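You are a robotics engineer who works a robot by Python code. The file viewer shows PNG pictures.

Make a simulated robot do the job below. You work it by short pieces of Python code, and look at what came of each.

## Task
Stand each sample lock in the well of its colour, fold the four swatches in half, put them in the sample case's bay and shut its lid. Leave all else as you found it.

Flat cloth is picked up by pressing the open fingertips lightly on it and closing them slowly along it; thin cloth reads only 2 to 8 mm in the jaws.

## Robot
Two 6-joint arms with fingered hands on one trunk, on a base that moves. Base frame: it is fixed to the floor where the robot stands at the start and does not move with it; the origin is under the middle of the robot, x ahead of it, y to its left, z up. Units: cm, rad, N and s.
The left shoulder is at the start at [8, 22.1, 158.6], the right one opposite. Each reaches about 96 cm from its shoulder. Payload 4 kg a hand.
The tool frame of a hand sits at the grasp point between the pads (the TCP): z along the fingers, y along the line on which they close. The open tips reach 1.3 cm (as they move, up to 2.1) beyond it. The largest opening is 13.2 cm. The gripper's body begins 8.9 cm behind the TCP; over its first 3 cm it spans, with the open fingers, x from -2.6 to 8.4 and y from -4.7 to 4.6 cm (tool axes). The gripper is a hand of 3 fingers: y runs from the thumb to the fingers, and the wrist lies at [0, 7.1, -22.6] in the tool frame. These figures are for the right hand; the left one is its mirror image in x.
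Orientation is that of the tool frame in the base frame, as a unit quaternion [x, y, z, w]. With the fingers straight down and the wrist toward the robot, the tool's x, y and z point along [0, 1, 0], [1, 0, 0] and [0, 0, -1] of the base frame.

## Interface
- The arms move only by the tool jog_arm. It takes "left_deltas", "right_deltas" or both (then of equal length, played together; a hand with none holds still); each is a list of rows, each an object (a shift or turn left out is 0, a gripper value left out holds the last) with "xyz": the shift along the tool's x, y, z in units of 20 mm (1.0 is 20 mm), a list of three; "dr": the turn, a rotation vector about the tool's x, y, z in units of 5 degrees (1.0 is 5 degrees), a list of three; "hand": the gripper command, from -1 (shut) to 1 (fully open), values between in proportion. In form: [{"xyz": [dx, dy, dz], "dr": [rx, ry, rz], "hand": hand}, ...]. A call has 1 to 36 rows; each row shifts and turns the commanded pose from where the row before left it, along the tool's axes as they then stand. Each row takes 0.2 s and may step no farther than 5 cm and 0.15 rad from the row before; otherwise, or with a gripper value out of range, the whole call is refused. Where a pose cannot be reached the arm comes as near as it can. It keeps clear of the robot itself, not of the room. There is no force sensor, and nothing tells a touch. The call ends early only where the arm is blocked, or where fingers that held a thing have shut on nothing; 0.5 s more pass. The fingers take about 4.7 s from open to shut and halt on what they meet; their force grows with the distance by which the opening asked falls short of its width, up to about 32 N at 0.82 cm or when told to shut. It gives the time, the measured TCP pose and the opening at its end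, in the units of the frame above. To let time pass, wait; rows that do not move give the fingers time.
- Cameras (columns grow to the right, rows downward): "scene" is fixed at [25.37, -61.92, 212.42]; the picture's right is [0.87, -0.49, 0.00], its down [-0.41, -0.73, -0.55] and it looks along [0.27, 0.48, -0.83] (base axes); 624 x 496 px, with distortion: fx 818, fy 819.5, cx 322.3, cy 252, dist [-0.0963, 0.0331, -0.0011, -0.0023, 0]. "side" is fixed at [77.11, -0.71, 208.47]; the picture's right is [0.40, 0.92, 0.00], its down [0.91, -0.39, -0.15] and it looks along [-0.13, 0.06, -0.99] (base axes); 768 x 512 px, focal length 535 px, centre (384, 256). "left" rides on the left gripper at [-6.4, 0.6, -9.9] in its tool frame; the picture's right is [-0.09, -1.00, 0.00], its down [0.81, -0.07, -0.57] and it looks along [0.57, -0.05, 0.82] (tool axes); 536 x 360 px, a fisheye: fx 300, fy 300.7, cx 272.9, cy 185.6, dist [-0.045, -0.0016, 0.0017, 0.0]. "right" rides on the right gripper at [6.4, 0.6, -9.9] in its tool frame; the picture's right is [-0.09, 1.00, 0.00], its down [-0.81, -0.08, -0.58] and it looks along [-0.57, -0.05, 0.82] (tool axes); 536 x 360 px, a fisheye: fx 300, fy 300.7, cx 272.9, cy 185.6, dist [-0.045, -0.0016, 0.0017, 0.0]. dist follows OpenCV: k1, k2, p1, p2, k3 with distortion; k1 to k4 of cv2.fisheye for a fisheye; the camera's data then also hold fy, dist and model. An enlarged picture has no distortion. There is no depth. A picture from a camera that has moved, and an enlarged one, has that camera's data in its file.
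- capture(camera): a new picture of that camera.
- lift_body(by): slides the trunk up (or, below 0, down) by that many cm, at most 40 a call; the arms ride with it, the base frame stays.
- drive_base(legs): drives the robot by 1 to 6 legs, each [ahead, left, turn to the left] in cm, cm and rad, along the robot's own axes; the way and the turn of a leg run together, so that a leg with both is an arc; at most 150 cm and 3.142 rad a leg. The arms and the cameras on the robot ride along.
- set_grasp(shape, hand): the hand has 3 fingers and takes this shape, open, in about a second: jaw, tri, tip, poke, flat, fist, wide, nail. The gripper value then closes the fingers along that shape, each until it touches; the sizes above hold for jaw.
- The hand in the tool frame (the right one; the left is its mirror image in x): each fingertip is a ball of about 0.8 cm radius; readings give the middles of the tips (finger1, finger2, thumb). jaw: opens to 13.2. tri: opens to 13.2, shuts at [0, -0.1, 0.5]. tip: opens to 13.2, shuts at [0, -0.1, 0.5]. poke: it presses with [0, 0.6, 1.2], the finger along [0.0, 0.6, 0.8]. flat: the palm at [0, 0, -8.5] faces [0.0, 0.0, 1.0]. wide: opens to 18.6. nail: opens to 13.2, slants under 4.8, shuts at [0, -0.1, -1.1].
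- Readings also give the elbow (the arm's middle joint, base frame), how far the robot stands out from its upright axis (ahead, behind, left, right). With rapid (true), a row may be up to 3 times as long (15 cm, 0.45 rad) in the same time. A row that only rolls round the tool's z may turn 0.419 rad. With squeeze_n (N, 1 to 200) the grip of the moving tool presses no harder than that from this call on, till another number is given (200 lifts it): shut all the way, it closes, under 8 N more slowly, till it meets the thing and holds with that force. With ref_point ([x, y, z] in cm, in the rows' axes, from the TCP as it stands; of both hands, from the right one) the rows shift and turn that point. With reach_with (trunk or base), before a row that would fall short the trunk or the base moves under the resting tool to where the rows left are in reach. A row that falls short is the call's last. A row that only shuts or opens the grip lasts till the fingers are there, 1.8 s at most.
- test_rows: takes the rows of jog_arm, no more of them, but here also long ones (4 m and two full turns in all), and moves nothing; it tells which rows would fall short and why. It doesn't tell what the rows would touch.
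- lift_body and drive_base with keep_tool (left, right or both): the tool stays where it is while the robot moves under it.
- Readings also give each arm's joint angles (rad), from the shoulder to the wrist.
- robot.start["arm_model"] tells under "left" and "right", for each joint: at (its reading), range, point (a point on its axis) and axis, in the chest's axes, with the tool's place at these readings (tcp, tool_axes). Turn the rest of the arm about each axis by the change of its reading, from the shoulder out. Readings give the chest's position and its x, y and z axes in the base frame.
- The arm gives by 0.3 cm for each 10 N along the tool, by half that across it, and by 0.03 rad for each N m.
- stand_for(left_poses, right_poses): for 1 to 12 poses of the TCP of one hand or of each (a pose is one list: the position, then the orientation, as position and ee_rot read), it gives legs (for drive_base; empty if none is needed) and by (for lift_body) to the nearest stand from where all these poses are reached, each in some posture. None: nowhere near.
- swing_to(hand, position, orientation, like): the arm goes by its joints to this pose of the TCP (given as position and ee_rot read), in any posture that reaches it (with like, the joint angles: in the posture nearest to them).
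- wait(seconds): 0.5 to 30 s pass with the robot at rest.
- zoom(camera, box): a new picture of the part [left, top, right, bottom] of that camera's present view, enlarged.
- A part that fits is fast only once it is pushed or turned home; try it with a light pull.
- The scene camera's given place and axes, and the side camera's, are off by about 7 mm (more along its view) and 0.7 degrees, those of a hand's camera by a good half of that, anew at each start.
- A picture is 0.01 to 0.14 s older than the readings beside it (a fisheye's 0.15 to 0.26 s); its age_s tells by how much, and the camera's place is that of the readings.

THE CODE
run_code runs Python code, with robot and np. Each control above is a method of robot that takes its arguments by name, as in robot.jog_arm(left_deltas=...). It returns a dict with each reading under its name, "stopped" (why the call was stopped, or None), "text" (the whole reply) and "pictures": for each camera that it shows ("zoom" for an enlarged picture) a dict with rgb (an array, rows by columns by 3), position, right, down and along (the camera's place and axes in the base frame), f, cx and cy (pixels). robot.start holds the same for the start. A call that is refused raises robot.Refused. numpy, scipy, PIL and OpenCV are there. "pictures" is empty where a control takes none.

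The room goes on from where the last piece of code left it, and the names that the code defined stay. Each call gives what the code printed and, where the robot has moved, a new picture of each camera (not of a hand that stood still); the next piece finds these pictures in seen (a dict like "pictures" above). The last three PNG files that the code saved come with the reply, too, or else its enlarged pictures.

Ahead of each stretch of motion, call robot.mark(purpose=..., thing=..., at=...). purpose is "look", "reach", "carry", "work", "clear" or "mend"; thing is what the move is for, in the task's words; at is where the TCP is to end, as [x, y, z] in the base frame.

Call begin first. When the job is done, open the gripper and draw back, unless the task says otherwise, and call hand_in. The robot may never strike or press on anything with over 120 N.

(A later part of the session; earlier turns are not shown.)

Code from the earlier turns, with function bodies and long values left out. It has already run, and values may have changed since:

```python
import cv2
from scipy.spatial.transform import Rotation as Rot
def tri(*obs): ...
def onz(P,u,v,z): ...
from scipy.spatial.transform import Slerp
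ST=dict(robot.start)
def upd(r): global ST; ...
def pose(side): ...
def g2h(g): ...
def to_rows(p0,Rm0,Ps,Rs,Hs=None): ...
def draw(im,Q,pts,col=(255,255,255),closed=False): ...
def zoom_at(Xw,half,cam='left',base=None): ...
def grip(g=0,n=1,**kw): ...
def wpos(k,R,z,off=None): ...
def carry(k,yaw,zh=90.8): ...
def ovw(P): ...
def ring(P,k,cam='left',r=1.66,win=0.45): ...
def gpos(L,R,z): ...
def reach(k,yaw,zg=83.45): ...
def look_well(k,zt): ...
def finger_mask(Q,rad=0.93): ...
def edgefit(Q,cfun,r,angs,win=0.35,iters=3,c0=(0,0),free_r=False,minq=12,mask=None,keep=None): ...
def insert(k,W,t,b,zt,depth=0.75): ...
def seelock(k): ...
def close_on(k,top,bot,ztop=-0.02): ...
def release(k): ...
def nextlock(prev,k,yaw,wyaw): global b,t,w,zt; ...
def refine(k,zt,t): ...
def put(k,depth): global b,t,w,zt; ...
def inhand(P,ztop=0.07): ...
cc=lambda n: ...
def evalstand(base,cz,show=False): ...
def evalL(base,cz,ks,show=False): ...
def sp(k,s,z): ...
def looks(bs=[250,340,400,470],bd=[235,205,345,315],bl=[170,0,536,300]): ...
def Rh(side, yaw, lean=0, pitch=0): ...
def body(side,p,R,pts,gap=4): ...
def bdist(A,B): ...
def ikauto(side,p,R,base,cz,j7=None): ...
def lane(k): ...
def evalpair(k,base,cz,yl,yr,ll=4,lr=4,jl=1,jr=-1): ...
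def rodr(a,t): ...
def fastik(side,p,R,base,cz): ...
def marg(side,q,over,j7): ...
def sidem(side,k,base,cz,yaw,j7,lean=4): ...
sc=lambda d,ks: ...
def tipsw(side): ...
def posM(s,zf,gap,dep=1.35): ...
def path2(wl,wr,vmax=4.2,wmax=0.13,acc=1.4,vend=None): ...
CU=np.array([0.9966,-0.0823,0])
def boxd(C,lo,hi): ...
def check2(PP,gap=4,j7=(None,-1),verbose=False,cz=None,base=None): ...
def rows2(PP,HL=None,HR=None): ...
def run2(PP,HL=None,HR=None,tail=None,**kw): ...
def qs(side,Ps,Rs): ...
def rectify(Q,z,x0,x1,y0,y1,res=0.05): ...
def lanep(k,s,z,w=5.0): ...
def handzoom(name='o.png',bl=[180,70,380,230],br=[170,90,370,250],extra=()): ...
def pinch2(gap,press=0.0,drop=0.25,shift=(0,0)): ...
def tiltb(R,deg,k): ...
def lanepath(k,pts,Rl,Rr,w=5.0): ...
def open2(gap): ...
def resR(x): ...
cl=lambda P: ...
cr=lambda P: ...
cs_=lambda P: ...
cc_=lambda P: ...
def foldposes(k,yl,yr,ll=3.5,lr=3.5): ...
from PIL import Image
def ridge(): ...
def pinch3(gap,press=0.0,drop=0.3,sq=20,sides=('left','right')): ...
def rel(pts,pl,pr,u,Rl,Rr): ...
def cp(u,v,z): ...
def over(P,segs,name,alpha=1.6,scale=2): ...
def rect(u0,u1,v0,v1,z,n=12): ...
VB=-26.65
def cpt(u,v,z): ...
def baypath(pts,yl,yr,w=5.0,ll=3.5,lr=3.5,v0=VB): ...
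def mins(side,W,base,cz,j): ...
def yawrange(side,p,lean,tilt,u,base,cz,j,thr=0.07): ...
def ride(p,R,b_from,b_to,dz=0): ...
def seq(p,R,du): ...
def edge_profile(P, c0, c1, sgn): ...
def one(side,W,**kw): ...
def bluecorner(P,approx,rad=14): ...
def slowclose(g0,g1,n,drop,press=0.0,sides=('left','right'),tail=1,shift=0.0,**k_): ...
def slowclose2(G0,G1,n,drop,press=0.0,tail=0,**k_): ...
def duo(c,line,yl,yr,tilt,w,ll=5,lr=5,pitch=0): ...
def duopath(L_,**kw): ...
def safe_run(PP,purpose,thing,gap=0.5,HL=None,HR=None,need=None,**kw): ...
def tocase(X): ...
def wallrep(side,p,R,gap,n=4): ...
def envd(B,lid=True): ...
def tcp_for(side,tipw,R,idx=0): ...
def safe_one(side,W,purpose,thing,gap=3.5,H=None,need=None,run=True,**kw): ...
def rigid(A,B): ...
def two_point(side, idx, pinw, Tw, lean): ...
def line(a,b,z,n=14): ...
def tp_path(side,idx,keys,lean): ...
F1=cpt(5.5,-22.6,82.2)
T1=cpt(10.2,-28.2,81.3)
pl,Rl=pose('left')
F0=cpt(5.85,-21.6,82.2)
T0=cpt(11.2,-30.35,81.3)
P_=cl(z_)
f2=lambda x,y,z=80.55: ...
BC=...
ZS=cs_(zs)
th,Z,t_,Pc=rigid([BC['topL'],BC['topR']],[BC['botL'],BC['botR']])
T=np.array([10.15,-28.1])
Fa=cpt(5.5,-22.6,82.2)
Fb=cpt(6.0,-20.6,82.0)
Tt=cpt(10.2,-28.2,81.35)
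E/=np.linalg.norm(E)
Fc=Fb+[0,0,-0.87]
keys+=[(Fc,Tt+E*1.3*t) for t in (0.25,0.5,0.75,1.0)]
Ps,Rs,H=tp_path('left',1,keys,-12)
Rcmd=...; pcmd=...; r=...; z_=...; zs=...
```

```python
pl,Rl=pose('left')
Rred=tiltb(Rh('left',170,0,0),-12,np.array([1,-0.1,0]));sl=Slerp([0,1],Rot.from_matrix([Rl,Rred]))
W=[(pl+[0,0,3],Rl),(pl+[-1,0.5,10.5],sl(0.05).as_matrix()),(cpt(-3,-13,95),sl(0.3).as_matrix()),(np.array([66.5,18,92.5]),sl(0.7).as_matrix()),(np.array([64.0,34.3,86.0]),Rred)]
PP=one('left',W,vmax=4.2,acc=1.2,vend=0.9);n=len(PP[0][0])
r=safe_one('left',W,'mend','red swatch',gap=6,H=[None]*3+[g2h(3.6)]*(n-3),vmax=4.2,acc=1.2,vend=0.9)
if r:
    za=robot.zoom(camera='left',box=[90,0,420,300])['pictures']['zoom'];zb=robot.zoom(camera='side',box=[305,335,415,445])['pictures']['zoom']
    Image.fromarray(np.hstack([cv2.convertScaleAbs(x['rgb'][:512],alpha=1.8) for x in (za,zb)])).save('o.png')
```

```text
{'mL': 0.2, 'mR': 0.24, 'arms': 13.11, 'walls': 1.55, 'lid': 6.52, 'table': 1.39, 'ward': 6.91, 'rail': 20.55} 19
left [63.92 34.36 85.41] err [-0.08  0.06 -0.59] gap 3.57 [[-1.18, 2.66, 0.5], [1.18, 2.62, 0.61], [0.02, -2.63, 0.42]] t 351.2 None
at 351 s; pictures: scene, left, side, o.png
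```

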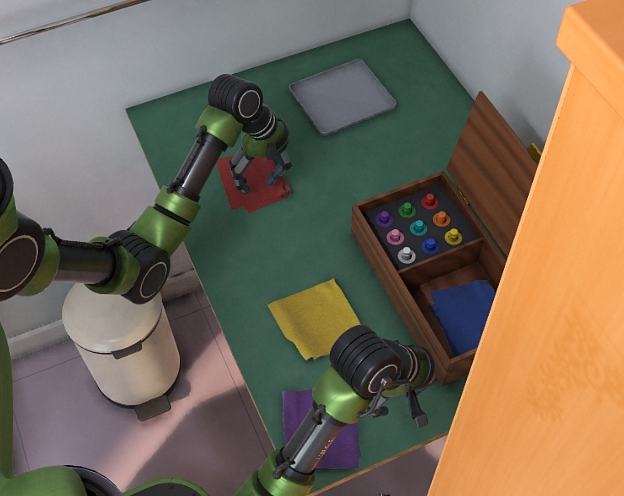

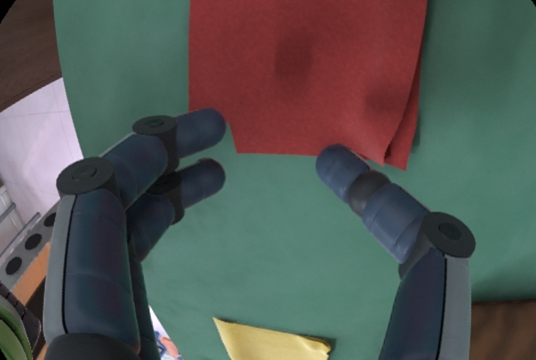

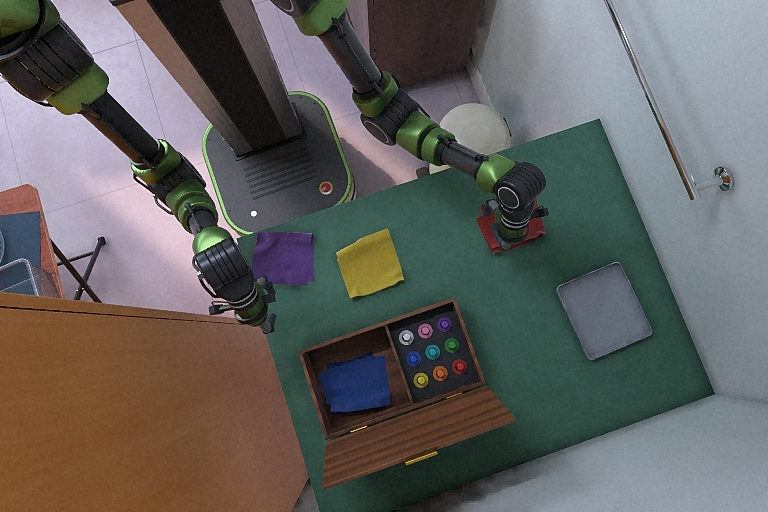

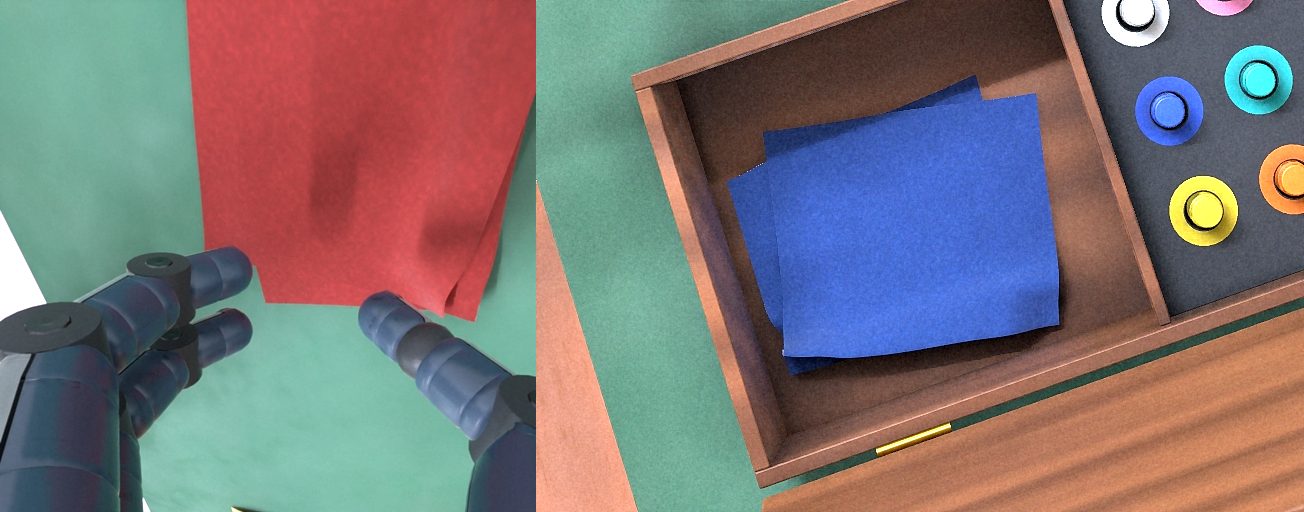

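```python
pl,Rl=pose('left')
Ta=np.array([65.4,35.0,0]);Td=np.array([2.5,-0.7,0])
Rr2=Rot.from_euler('z',10,degrees=True).as_matrix()@Rred;sl=Slerp([0,1],Rot.from_matrix([Rred,Rr2]))
keys=[(0,83.6),(0,82.4),(0,81.5),(0,81.1),(0,80.97)]+[(t,80.97) for t in (0.05,0.2,0.4,0.6,0.8,0.94,1.0)]+[(1,81.4),(1,82.6),(1,84),(1,84.7)]
Rs=[sl(t).as_matrix() for t,z in keys];Ps=[tcp_for('left',Ta+Td*t+[0,0,z],R_,2) for (t,z),R_ in zip(keys,Rs)]
rows=to_rows(pl,Rl,Ps,Rs);t=robot.test_rows(left_deltas=rows)['text'];print(t)
if t.startswith('every'):
    robot.mark(purpose="mend",thing="red swatch",at=[float(x) for x in Ps[-1]])
    r=upd(robot.jog_arm(left_deltas=rows));print(pose('left')[0]-Ps[-1],r['stopped'])
    za=robot.zoom(camera='left',box=[60,0,400,300])['pictures']['zoom'];zb=robot.zoom(camera='scene',box=[205,130,315,225])['pictures']['zoom']
    Image.fromarray(np.hstack([cv2.convertScaleAbs(x['rgb'][:496],alpha=1.8) for x in (za,zb)])).save('o.png')
```

```text
every row is in reach
left fingertips at the last pose, as now bent (base frame): [[62.8, 35.5, 85.7], [62.8, 33.1, 85.6], [68.0, 34.4, 84.7]]
[ 0.05 -0.01 -0.06] None
at 355 s; pictures: scene, left, side, o.png
```

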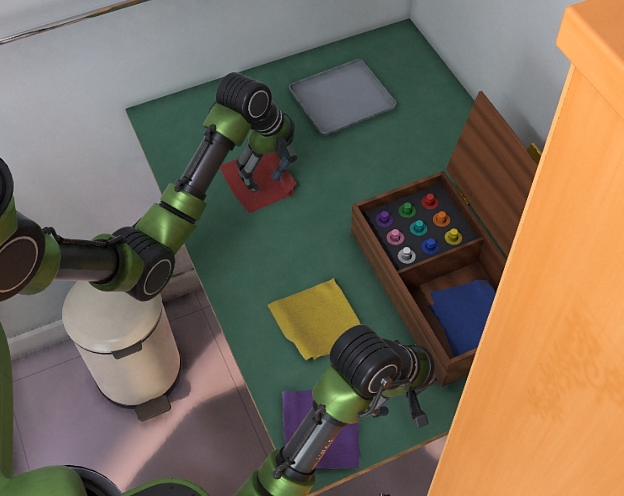

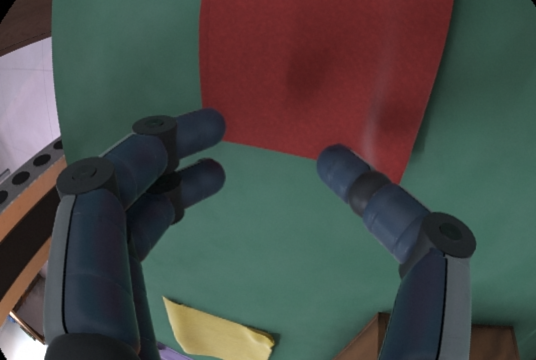

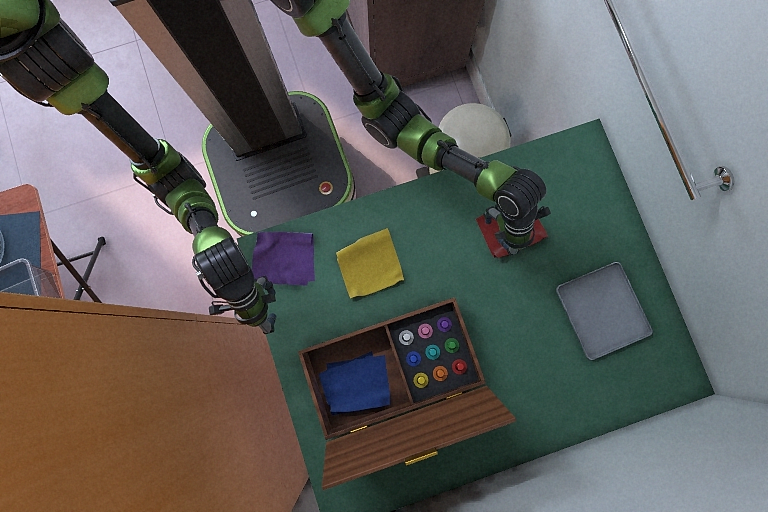

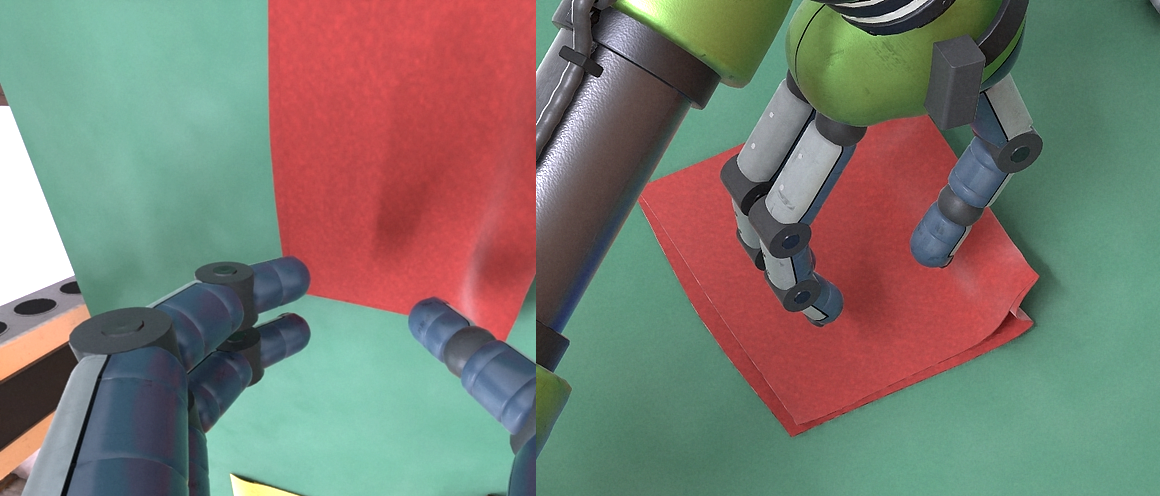

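```python
Ra=tiltb(Rh('right',170,2.5,0),19,CU);Rb=tiltb(Rh('right',178,2.5,0),19,CU);f1=np.array([1.19,1.58,0.5])
pa=cpt(10.2,-31.9,81.53)-Ra@f1;pb=cpt(12.9,-33.5,81.53)-Rb@f1
print(tocase(pa),tocase(pb),wallrep('right',pa,Ra,1.5,3),wallrep('right',pb,Rb,1.5,3))
pl,Rl=pose('left');Ly=Rh('left',160,4,0);sl=Slerp([0,1],Rot.from_matrix([Rl,Ly]))
wr=[(cpt(-5,-34,93.5),tiltb(Rh('right',172,4,0),6,CU)),(cpt(4,-31.5,93),tiltb(Rh('right',171,3,0),13,CU)),(pa+[-1.5,0,6.3],Ra),(pa+[0,0,1.8],Ra),(pa,Ra)]
wl=[(pl+[0,-3,2],sl(0.15).as_matrix()),(np.array([65.8,22,89.5]),sl(0.5).as_matrix()),(np.array([66,13,89.5]),sl(0.9).as_matrix()),(np.array([66,10.5,89]),Ly),(np.array([66,10,89]),Ly)]
PP=path2(wl,wr,vmax=4,acc=1.2,vend=0.35)
r=safe_run(PP,'mend','blue swatch',gap=2,HL=3.6,HR=1.5)
if r: L=handzoom(bl=[60,20,400,330],br=[140,30,480,340],extra=[('side',[305,335,415,445])])
```

```text
[ 11.61 -30.88  82.6 ] [ 14.16 -32.26  82.55] [(1.39, 'right', 'cam'), (2.87, 'right', 'fb_base'), (3.03, 'right', 'fb_mid')] [(0.59, 'far', 't_mid'), (0.93, 'right', 'fb_base'), (1.04, 'right', 'fb_mid')]
{'mL': 0.15, 'mR': 0.24, 'arms': 14.4, 'walls': 1.39, 'lid': 4.5, 'table': 0.72, 'ward': 7.54, 'rail': 20.46} 16
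left [65.94  9.99 88.99] err [-0.06 -0.01 -0.01] ang 0.002 gap 3.63 [[-1.18, 2.66, 0.5], [1.18, 2.62, 0.61], [0.02, -2.63, 0.42]]
right [ 85.05 -13.72  82.57] err [-0.04 -0.08 -0.03] ang 0.005 gap 1.48 [[1.21, 1.6, 0.45], [-1.22, 1.59, 0.47], [-0.06, -1.7, 0.46]]
rows 16 t 358.3 stopped None
at 358 s; pictures: scene, right, left, side, o.png
```

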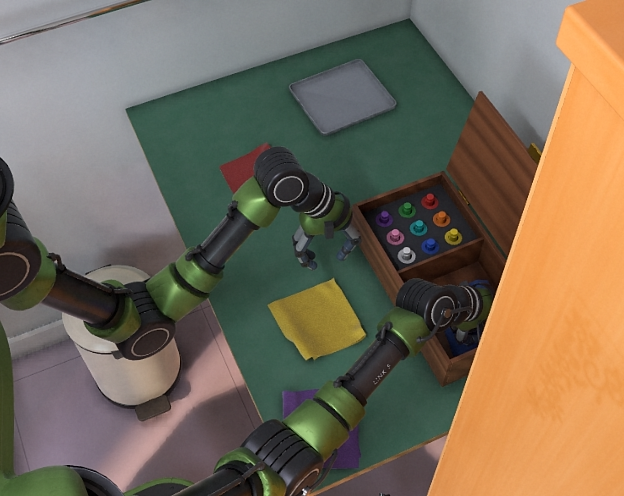

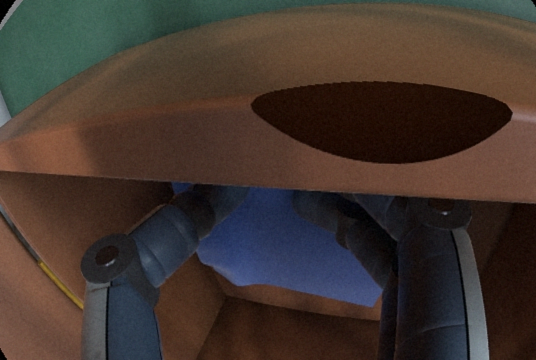

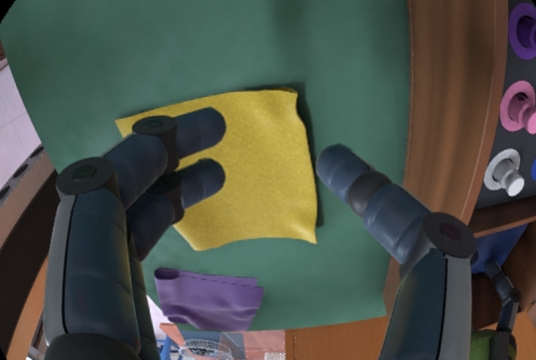

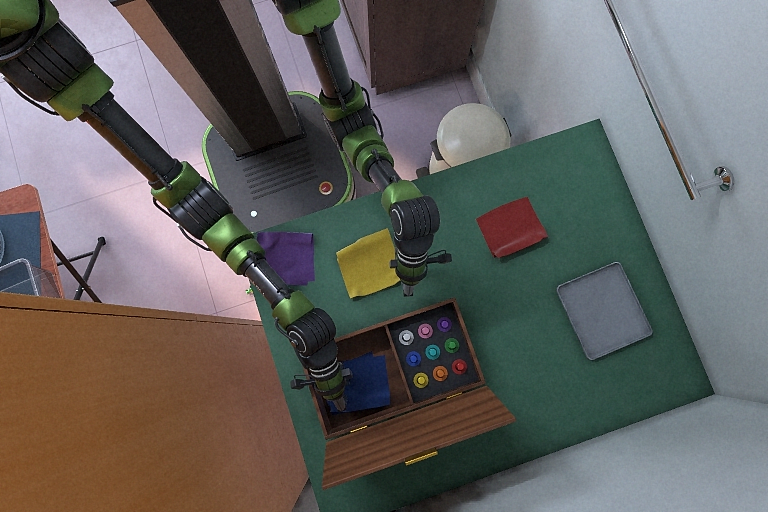

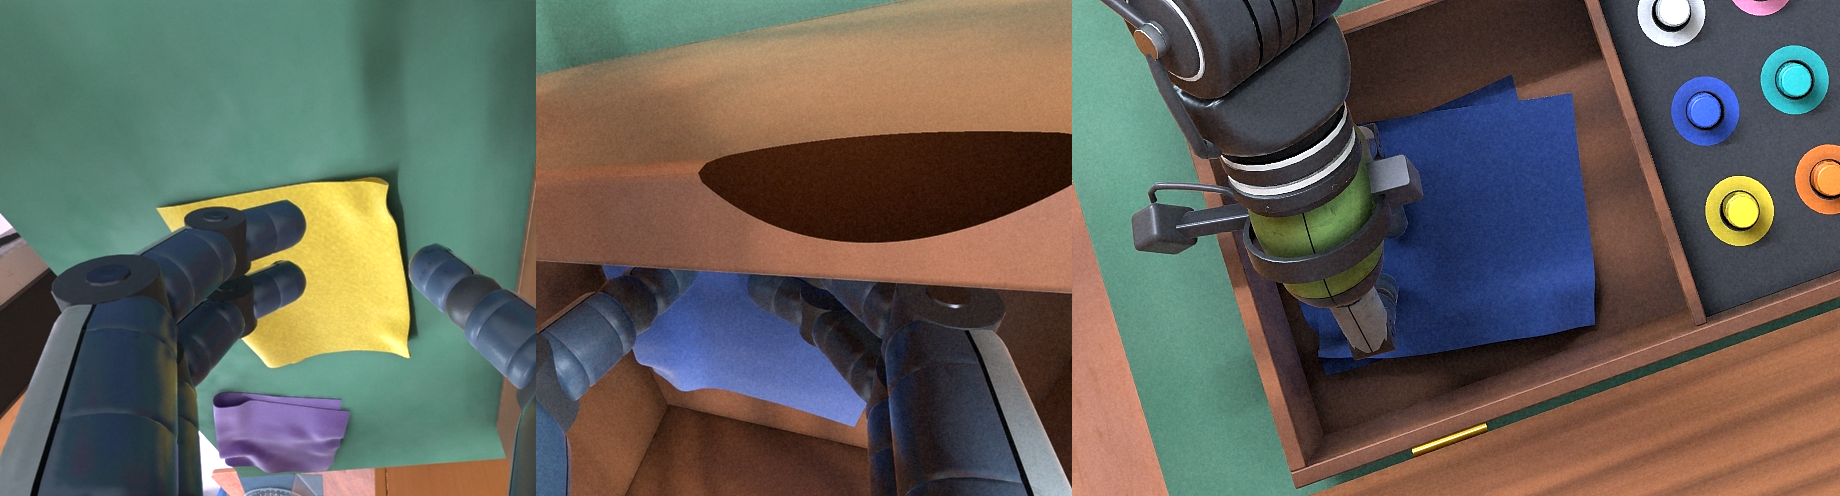

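```python
pr,Rr=pose('right');sl=Slerp([0,1],Rot.from_matrix([Ra,Rb]))
def pushrows(t0,t1,z0,z1,n=5):
    ts=t0+(t1-t0)*np.array([0]+list(0.5-0.5*np.cos(np.pi*np.arange(1,n+1)/n)));Rs=[sl(t).as_matrix() for t in ts]
    Ps=[cpt(10.2+2.7*t,-31.9-1.6*t,z0 if i==0 else z1)-R_@f1 for i,(t,R_) in enumerate(zip(ts,Rs))]
    return to_rows(Ps[0],Rs[0],Ps[1:],Rs[1:]),Ps[-1]
rows,pe=pushrows(0,0.45,81.53,81.53,4)
robot.mark(purpose="mend",thing="blue swatch",at=[float(x) for x in pb])
r=upd(robot.jog_arm(right_deltas=rows));print(pose('right')[0]-pe,r['stopped'],[tocase(x) for x in tipsw('right')])
zs=robot.zoom(camera='side',box=[305,335,415,445])['pictures']['zoom']
Image.fromarray(np.hstack([cv2.convertScaleAbs(x['rgb'][:,100:668],alpha=2.0) for x in (L[2],zs)])).save('o.png')
```

```text
[-0.01 -0.06 -0.01] None [array([ 11.38, -32.69,  81.56]), array([ 11.43, -30.27,  81.67]), array([ 14.52, -31.53,  82.69])]
at 360 s; pictures: scene, right, side, o.png
```

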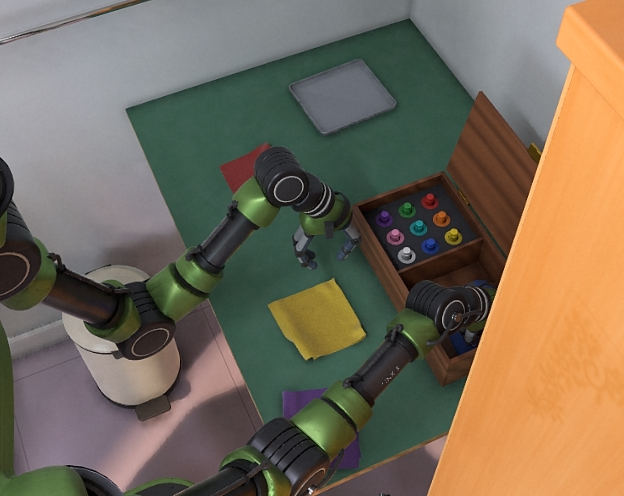

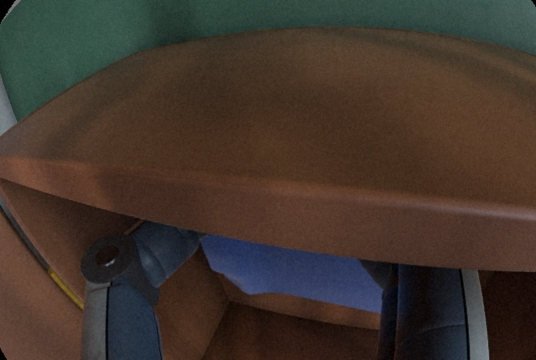

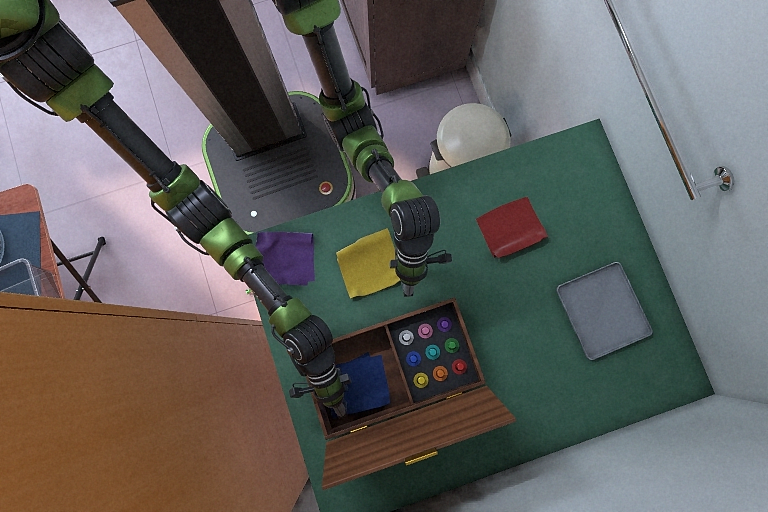

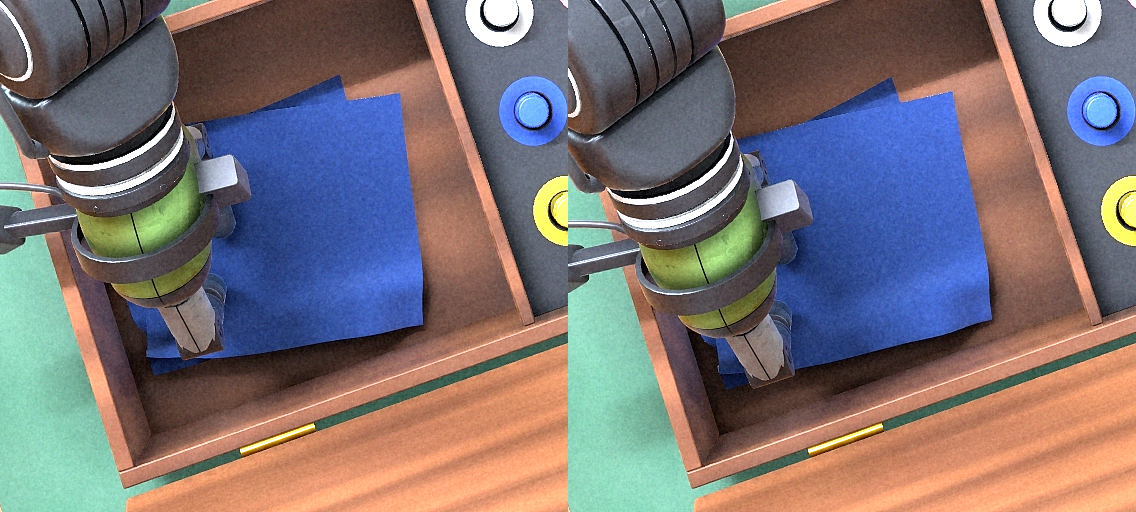

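```python
ZS=cs_(zs)
BC={nm:tocase(onz(ZS,x-468,y,z)) for nm,(x,y,z) in dict(topL=(953,91,80.55),botL=(891,78,80.5),crL=(991,319,81.5),fin2R=(725,388,80.8),crR=(718,372,82.5)).items()}
for k_,v_ in BC.items(): print(k_,v_)
base=np.array(ST['robot x, y, heading'])
for cz_ in (125,122,119):
    o=[]
    for t in (0,3):
        D=duo(cpt(11.3,-26.8,82.0),-10,156,169,t,4.8,3.5,3.5)
        o.append([round(marg(s_,*fastik(s_,*d_,base,cz_)[:2],j),2) for s_,d_,j in (('left',D[0],1),('right',D[1],-1))])
    print(cz_,o,'purple',yawrange('left',np.array([47.6,-8,81.5]),4,0,CU,base,cz_,1),yawrange('right',np.array([44.2,-17.4,81.5]),4,0,CU,base,cz_,-1),'blue lane hi',yawrange('left',np.array([56,26,94]),4,-10,CU,base,cz_,1),yawrange('right',np.array([55,16.5,94]),4,-10,CU,base,cz_,-1))
D=duo(cpt(11.3,-26.8,82.0),-10,156,169,2,4.8,3.5,3.5);print(wallrep('left',*D[0],4),wallrep('right',*D[1],4))
```

```text
topL [  6.96 -19.76  80.55]
botL [  5.35 -22.54  80.5 ]
crL [ 18.12 -21.5   81.5 ]
fin2R [ 17.15 -35.15  80.8 ]
crR [ 16.12 -35.02  82.5 ]
125 [[np.float64(0.14), np.float64(0.11)], [np.float64(0.14), np.float64(0.17)]] purple (110, 136) (134, 194) blue lane hi None (146, 198)
122 [[np.float64(0.12), np.float64(0.17)], [np.float64(0.12), np.float64(0.23)]] purple (110, 136) (142, 194) blue lane hi None (152, 198)
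119 [[np.float64(0.1), np.float64(0.21)], [np.float64(0.1), np.float64(0.27)]] purple (110, 134) (150, 192) blue lane hi None (158, 198)
[(0.6, 'div', 'fa_mid'), (0.76, 'div', 'fa_base'), (1.13, 'far', 't_mid'), (1.24, 'div', 'fa_dist')] [(1.87, 'far', 't_mid'), (1.93, 'right', 'cam'), (2.16, 'right', 'fb_base'), (2.41, 'right', 'fb_mid')]
at 360 s; pictures: none, as the robot has not moved
```

```python
pr,Rr=pose('right');fm=np.array([0,1.6,0.48])
R1=tiltb(Rh('right',173,0,0),17,CU);R2=tiltb(Rh('right',171,0,0),11,CU);sl2=Slerp([0,1],Rot.from_matrix([R1,R2]));sl1=Slerp([0,1],Rot.from_matrix([Rr,R1]))
Ps=[pr+[0,0,0.6]];Rs=[Rr]
for t,(uu,vv,z) in zip((0.2,0.6,0.9,1,1,1),((11.4,-31.2,83.0),(11.6,-29.8,83.4),(11.8,-28.6,82.9),(11.8,-28.3,82.0),(11.8,-28.3,81.5),(11.8,-28.3,81.33))):
    R_=sl1(t).as_matrix();Rs.append(R_);Ps.append(cpt(uu,vv,z)-R_@fm)
for t in (0.05,0.17,0.35,0.55,0.75,0.9,0.98,1.0):
    R_=sl2(t).as_matrix();Rs.append(R_);Ps.append(cpt(11.8-3.9*t,-28.3+1.1*t,81.33)-R_@fm)
for z in (0.6,2,3.3,3.8): Ps.append(cpt(7.9,-27.2,81.33+z)-R2@fm);Rs.append(R2)
pl,Rl=pose('left');ck=check2([([pl]*len(Ps),[Rl]*len(Ps)),(Ps,Rs)],gap=1.5);print(ck)
if ck['walls']>0.5 and ck['mR']>0.05:
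    robot.mark(purpose="mend",thing="blue swatch",at=[float(x) for x in Ps[-1]])
    r=upd(robot.jog_arm(right_deltas=to_rows(pr,Rr,Ps,Rs)));print(pose('right')[0]-Ps[-1],r['stopped'])
    L=handzoom(bl=[60,20,400,330],br=[100,20,440,340],extra=[('side',[305,335,415,445])])
```

```text
{'mL': 0.15, 'mR': 0.1, 'arms': 10.62, 'walls': 1.37, 'lid': 2.78, 'table': 0.56, 'ward': 10.48, 'rail': 41.73}
[-0.02  0.07 -0.05] None
at 364 s; pictures: scene, right, side, o.png
```

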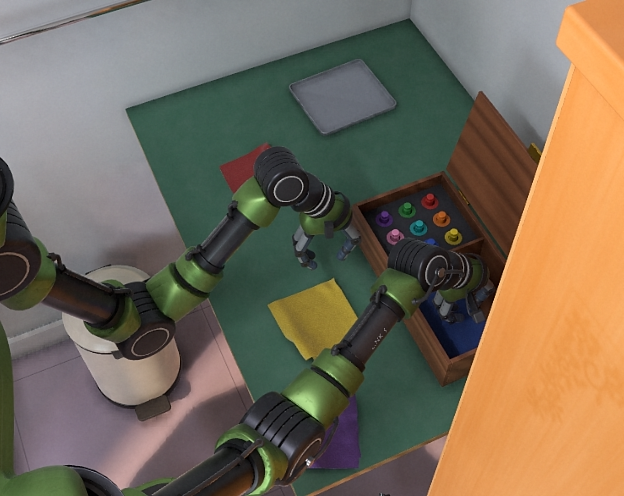

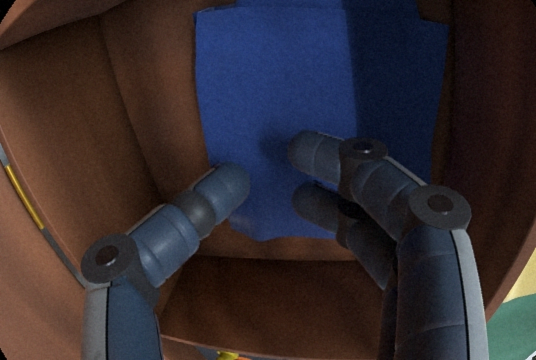

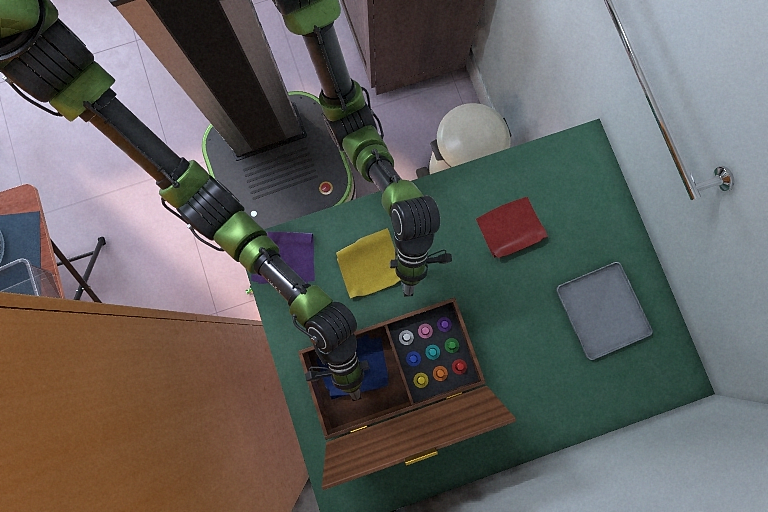

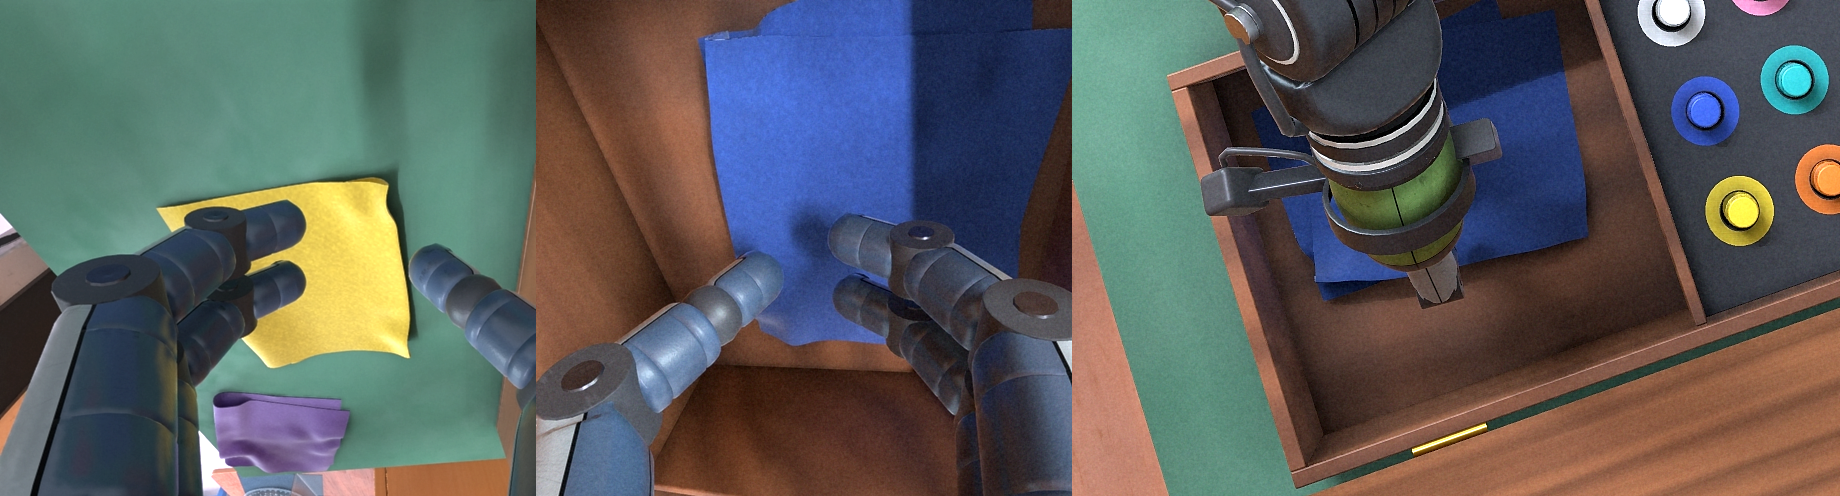

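```python
ZS=cs_(L[2]);ZR=cr(L[1])
BC={nm:tocase(onz(ZS,x-1072,y,z)) for nm,(x,y,z) in dict(topL=(1553,13,80.55),crL=(1587,237,81.5),fin2R=(1324,301,80.8),crM=(1465,256,81.5)).items()}
BC['crR']=tocase(tri((ZS,1315-1072,282),(ZR,701-536,38))[0])
for k_,v_ in BC.items(): print(k_,v_)
def crease_pose(side,cpnt,yaw,a,gap,zs_,lean=3.0,tilt=1.5,fz=0.0):
    # fingers' middle a cm behind the crease point cpnt, along the closing line
    R=Rh(side,yaw,lean,tilt);y=R[:,1]*[1,1,0];y/=np.linalg.norm(y)
    f_=np.array([0,gap/2+0.8,0.5]);low=(R@np.array([1.19*(1 if side=='right' else -1),gap/2+0.8,0.5]))[2]
    p=np.r_[(cpnt+a*y-R@f_)[:2],zs_+0.97-low+fz];return p,R
eC=(BC['crR']-BC['crL'])[:2];print(np.degrees(np.arctan2(-eC[0],eC[1]))%180-4.7)
cLp=cpt(*(BC['crL'][:2]+eC*0.19),0);cRp=cpt(*(BC['crL'][:2]+eC*0.86),0)+0.6*CU
GL=crease_pose('left',cLp,157,4.0,3.7,80.65);GR=crease_pose('right',cRp,167,4.3,4.0,80.65)
for s_,G,j in (('left',GL,1),('right',GR,-1)): print(tocase(G[0]),[round(marg(s_,*fastik(s_,*G,base,c_)[:2],j),2) for c_ in (128,126,124)],wallrep(s_,*G,4,3))
print(check2([([GL[0]],[GL[1]]),([GR[0]],[GR[1]])],gap=4))
```

```text
topL [  3.19 -18.71  80.55]
crL [ 14.22 -20.61  81.5 ]
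fin2R [ 13.05 -34.1   80.8 ]
crM [ 13.16 -26.68  81.5 ]
crR [ 11.86 -34.02  83.41]
165.31883379262942
[ 12.48 -22.71  82.25] [np.float64(0.12), np.float64(0.12), np.float64(0.1)] [(0.32, 'far', 't_mid'), (1.38, 'div', 'fa_mid'), (1.58, 'div', 'fa_base')]
[ 11.29 -31.95  82.25] [np.float64(0.05), np.float64(0.1), np.float64(0.14)] [(1.42, 'far', 't_mid'), (1.96, 'right', 't_mid'), (2.07, 'right', 'fb_base')]
{'mL': 0.12, 'mR': 0.05, 'arms': 1.03, 'walls': 0.32, 'lid': 2.33, 'table': 0.87, 'ward': 9.58, 'rail': 49.69}
at 364 s; pictures: none, as the robot has not moved
```

```python
GL=crease_pose('left',cLp,156,4.3,3.6,80.65,lean=3.5,tilt=0);GR=crease_pose('right',cRp,168,4.3,4.0,80.65,lean=3.5,tilt=0)
print(tocase(GL[0]),tocase(GR[0]),wallrep('left',*GL,3.6,2),wallrep('right',*GR,4,2),check2([([GL[0]],[GL[1]]),([GR[0]],[GR[1]])],gap=3.8,cz=124))
pl,Rl=pose('left');pr,Rr=pose('right');sl=Slerp([0,1],Rot.from_matrix([Rl,GL[1]]));sr=Slerp([0,1],Rot.from_matrix([Rr,GR[1]]))
up=np.array([0,0,5.7])
wl=[(cpt(-6,-12,93.0),Rh('left',156,4,0)),(cpt(3,-19,94),Rh('left',152,4,0)),(GL[0]+[-1.5,0.3,9],Rh('left',155,3.5,0)),(GL[0]+up,GL[1])]
wr=[(pr+(GR[0]+up-pr)*t,sr(t).as_matrix()) for t in (0.45,0.9,1,1)]
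PP=path2(wl,wr,vmax=4,acc=1.2,vend=0.7)
r=safe_run(PP,'mend','blue swatch',gap=3.8,HL=3.6,HR=4.0)
if r:
    r=upd(robot.lift_body(by=-4.0));print(r['stopped'],ST['chest position'],pose('left')[0]-GL[0],pose('right')[0]-GR[0])
    L=handzoom(bl=[130,60,410,330],br=[140,70,420,340],extra=[('side',[305,335,415,445])])
```

```text
[ 12.18 -22.57  82.19] [ 11.3  -31.98  82.19] [(0.6, 'far', 't_mid'), (1.19, 'div', 'fa_mid')] [(1.28, 'far', 't_mid'), (1.87, 'right', 'fb_base')] {'mL': 0.13, 'mR': 0.11, 'arms': 1.39, 'walls': 0.57, 'lid': 2.65, 'table': 0.87, 'ward': 9.29, 'rail': 49.73}
{'mL': 0.1, 'mR': 0.14, 'arms': 1.39, 'walls': 1.69, 'lid': 2.66, 'table': 4.22, 'ward': 9.29, 'rail': 42.0} 12
left [86.34 -5.37 87.9 ] err [0.   0.03 0.01] ang 0.006 gap 3.63 [[-1.18, 2.66, 0.5], [1.18, 2.62, 0.61], [0.02, -2.63, 0.42]]
right [ 84.79 -14.84  87.94] err [ 0.1  -0.13  0.05] ang 0.005 gap 3.94 [[1.22, 2.75, 0.48], [-1.23, 2.81, 0.52], [0.01, -2.91, 0.4]]
rows 12 t 367.2 stopped None
None [6.86, -10.87, 124.02] [-0.04  0.    1.72] [ 0.04 -0.05  1.77]
at 368 s; pictures: scene, right, left, side, o.png
```

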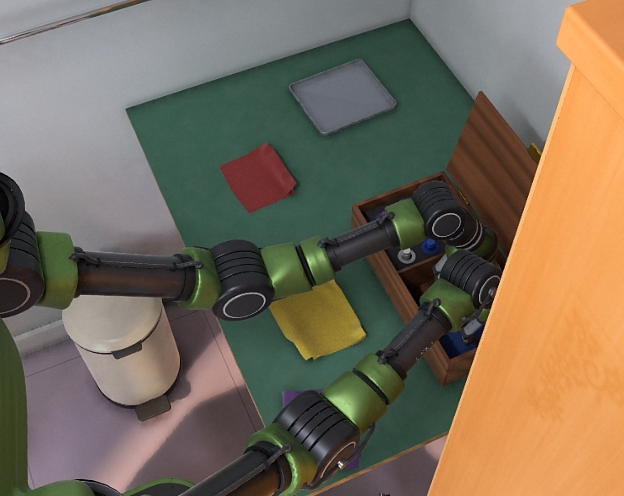

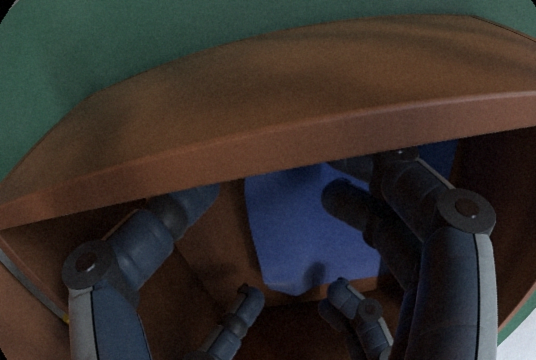

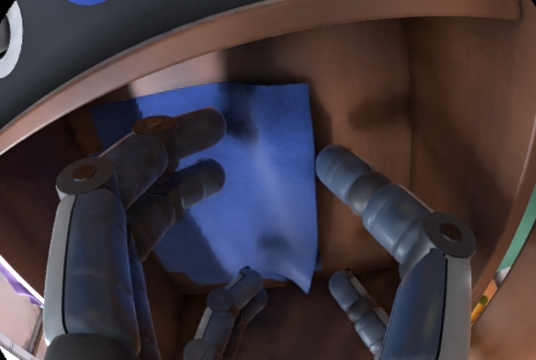

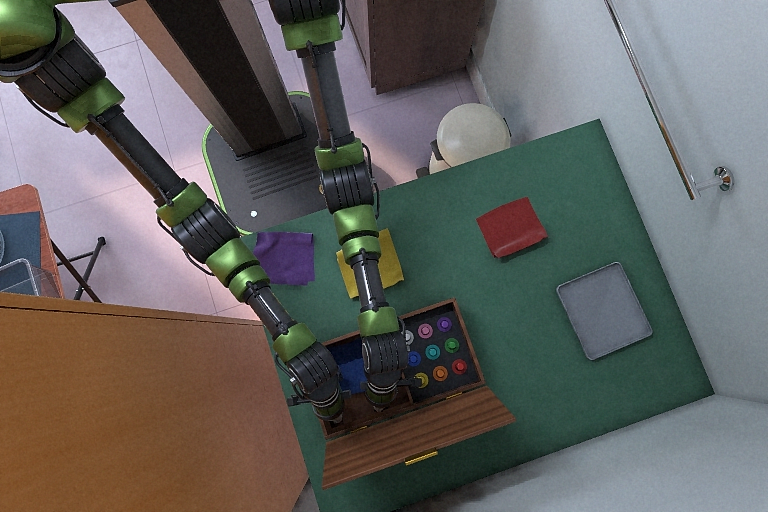

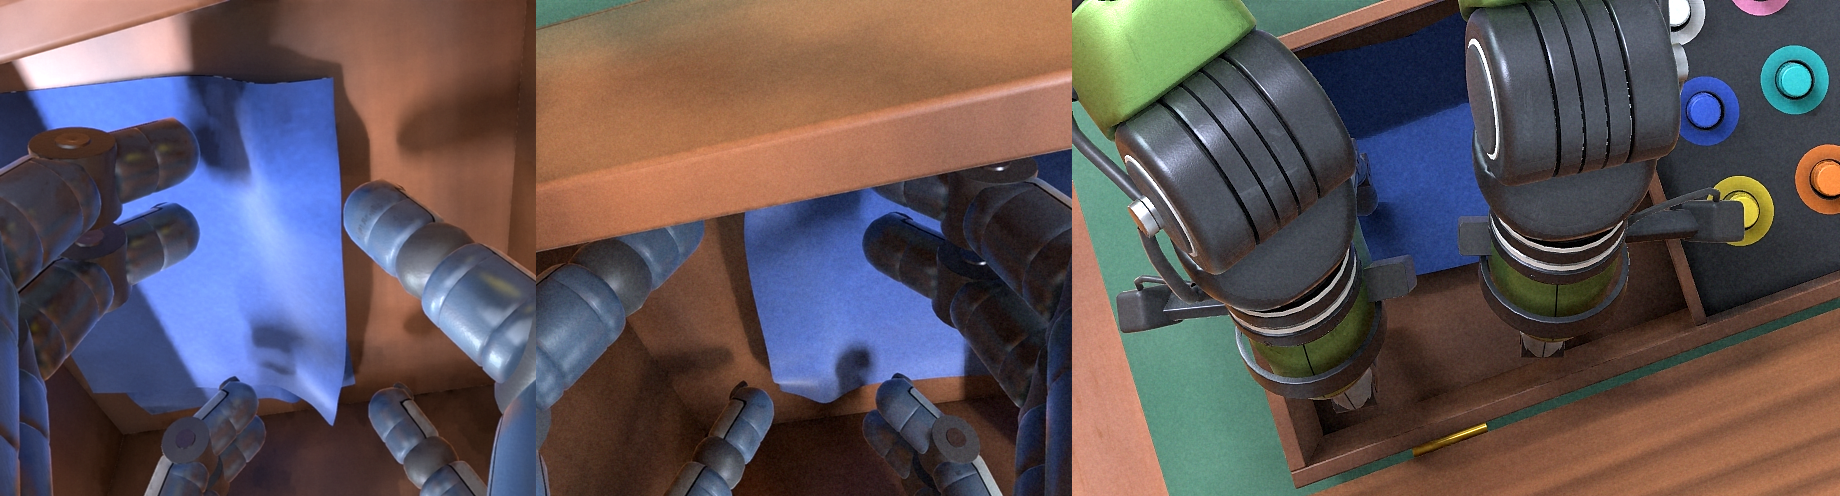

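```python
def land(GL,GR,dz=-0.15):
    PP=path2([(GL[0]+[0,0,dz],GL[1])],[(GR[0]+[0,0,dz],GR[1])],acc=0.7,vend=0.3,vmax=1.5);return run2(PP)
def thumbclose(G0,G1,n,drop=0.08,keep=1.0,**k_):
    f=np.arange(1,n+1)/n;kw={}
    for side,g0,g1 in zip(('left','right'),G0,G1):
        R=pose(side)[1];y=R[:,1]*[1,1,0];y/=np.linalg.norm(y)
        Ps=[y*keep*(g0-g1)/2*t+[0,0,-drop*t] for t in f];H=[g2h(g0+(g1-g0)*t) for t in f]
        kw[side+'_deltas']=to_rows(np.zeros(3),R,Ps,[R]*len(Ps),H)
    r=upd(robot.jog_arm(**kw,**k_))
    for side in ('left','right'): print(side,ST[side+'_position'],ST[side+'_finger_gap'],ST[side+'_fingertips'])
    print(ST['clock'],r['stopped']);return r
robot.mark(purpose="mend",thing="blue swatch",at=[float(x) for x in (GL[0]+GR[0])/2])
r=land(GL,GR)
r=thumbclose((3.6,4.0),(1.2,1.2),7)
L=handzoom(bl=[130,60,410,330],br=[140,70,420,340],extra=[('side',[305,335,415,445])])
```

```text
left [86.38 -5.38 82.1 ] err [0.04 0.02 0.06] ang 0.005 gap 3.63 [[-1.18, 2.66, 0.5], [1.18, 2.62, 0.61], [0.02, -2.63, 0.42]]
right [ 84.71 -14.75  82.06] err [ 0.02 -0.04  0.02] ang 0.005 gap 3.95 [[1.22, 2.75, 0.48], [-1.23, 2.81, 0.52], [0.01, -2.91, 0.4]]
rows 5 t 369.8 stopped None
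left [85.29, -4.88, 81.99] 1.15 [[-1.17, 0.81, 0.3], [1.14, 0.86, 0.25], [-0.01, -0.96, 0.08]]
right [83.4, -14.46, 81.94] 1.22 [[1.17, 1.02, 0.24], [-1.25, 0.77, 0.34], [0.03, -0.74, 0.0]]
371.7 None
at 372 s; pictures: scene, right, left, side, o.png
```

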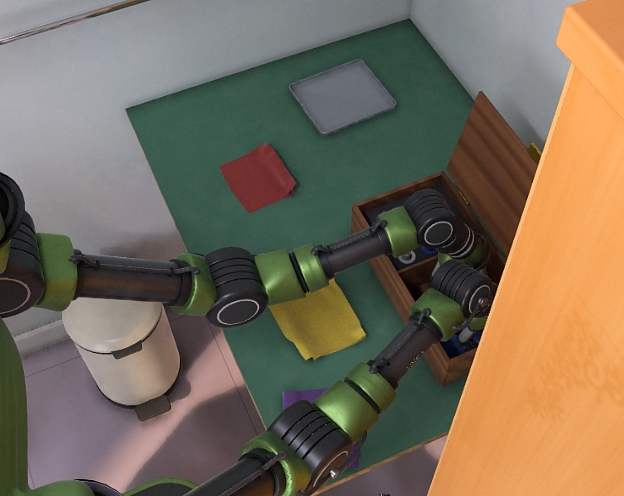

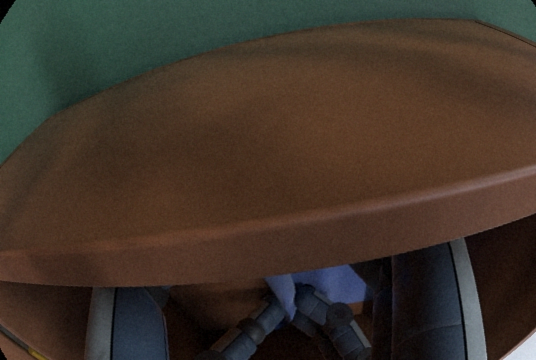

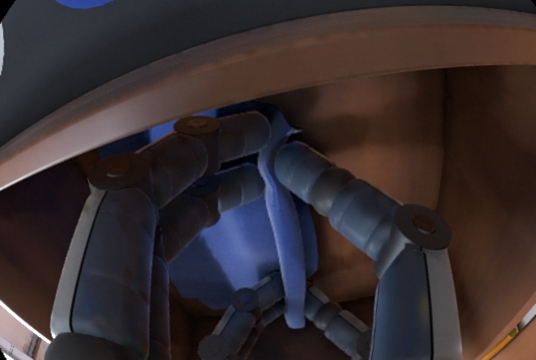

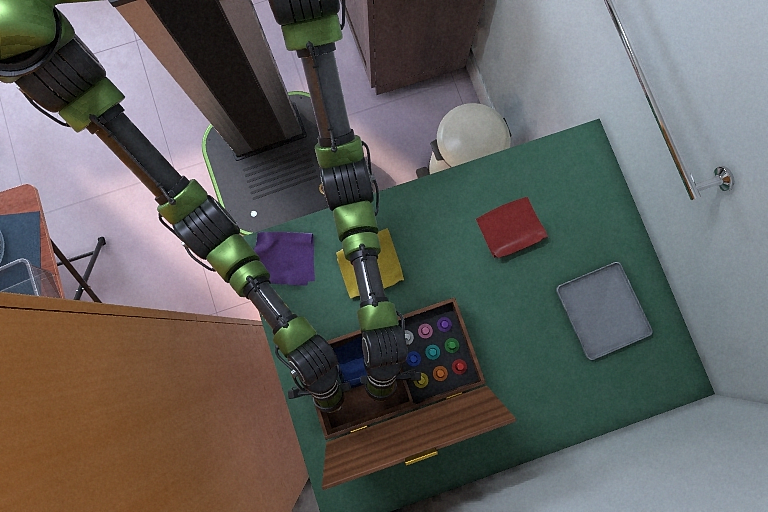

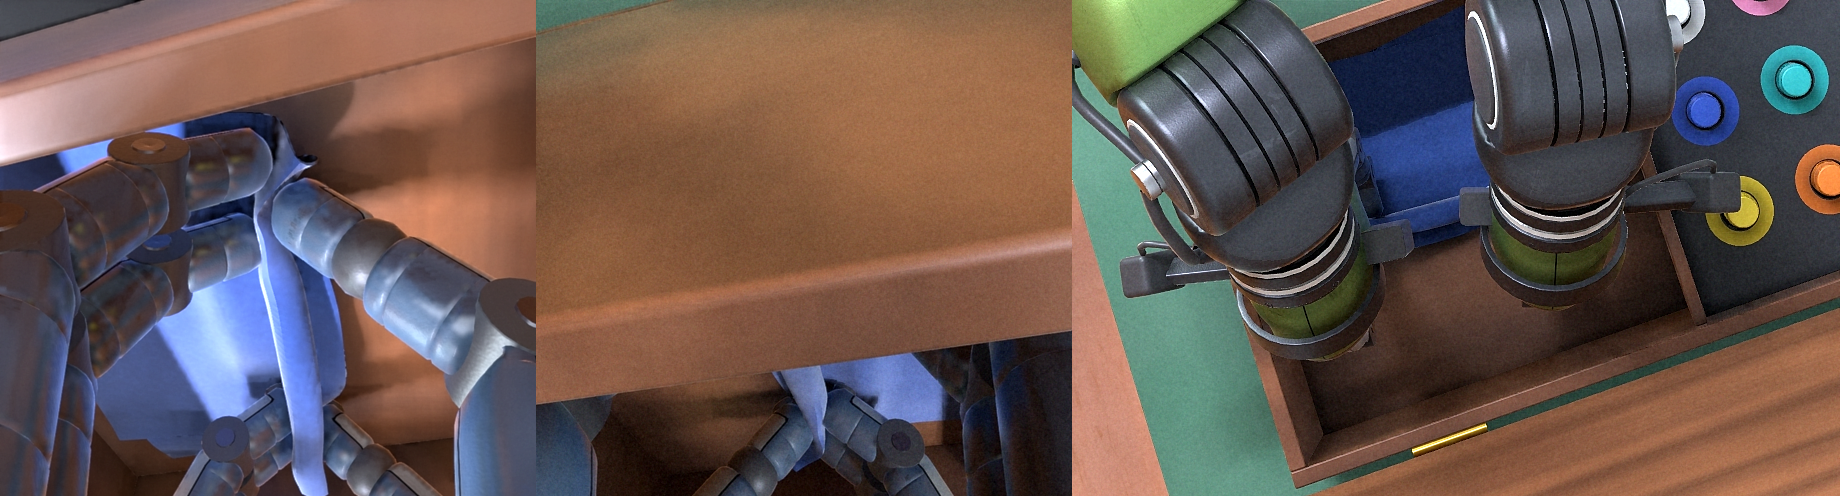

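```python
r=upd(robot.jog_arm(left_deltas=[{'hand':-1}],right_deltas=[{'hand':-1}],squeeze_n=10))
for side in ('left','right'): print(side,ST[side+'_position'],ST[side+'_finger_gap'],ST[side+'_fingertips'])
pl,Rl=pose('left');pr,Rr=pose('right');c=(pl+pr)/2;d=pl-pr;w=np.linalg.norm(d[:2])/2;line=np.degrees(np.arctan2(-d[0],d[1]));print(tocase(c),w,line)
cc=tocase(c)
PP=duopath([(c+[0,0,5],line,156,168,0,w,3.5,3.5),(cpt(cc[0]-0.5,cc[1]+0.3,93.5),line+1,153,170,3,w,4,4),(cpt(cc[0]-2,VB,96.3),-8,151,172,8,w,4.5,4.5)],vmax=2.8,acc=0.6,vend=0.7)
r=safe_run(PP,'mend','blue swatch')
if r: L=handzoom(bl=[130,20,410,300],br=[140,20,420,300],extra=[('scene',[360,230,520,390])])
```

```text
left [85.27, -4.89, 81.99] 0.81 [[-1.12, 0.83, 0.37], [1.19, 0.74, 0.31], [0.03, -0.82, 0.12]]
right [83.39, -14.45, 81.95] 0.74 [[1.15, 0.88, 0.29], [-1.17, 0.65, 0.28], [0.01, -0.53, 0.11]]
[ 10.53 -26.98  81.97] 4.87155006132545 -11.1254056417587
{'mL': 0.09, 'mR': 0.19, 'arms': 1.59, 'walls': 0.97, 'lid': 3.7, 'table': 0.95, 'ward': 9.55, 'rail': 49.04} 10
left [83.02 -4.38 96.24] err [-0.03 -0.03 -0.06] ang 0.006 gap 0.75 [[-1.17, 0.76, 0.34], [1.19, 0.74, 0.31], [0.01, -0.81, 0.11]]
right [ 81.6  -14.01  96.32] err [-0.09 -0.01  0.02] ang 0.003 gap 0.66 [[1.24, 0.75, 0.39], [-1.17, 0.65, 0.28], [0.04, -0.59, 0.25]]
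rows 10 t 375.6 stopped None
at 376 s; pictures: scene, right, left, side, o.png
```

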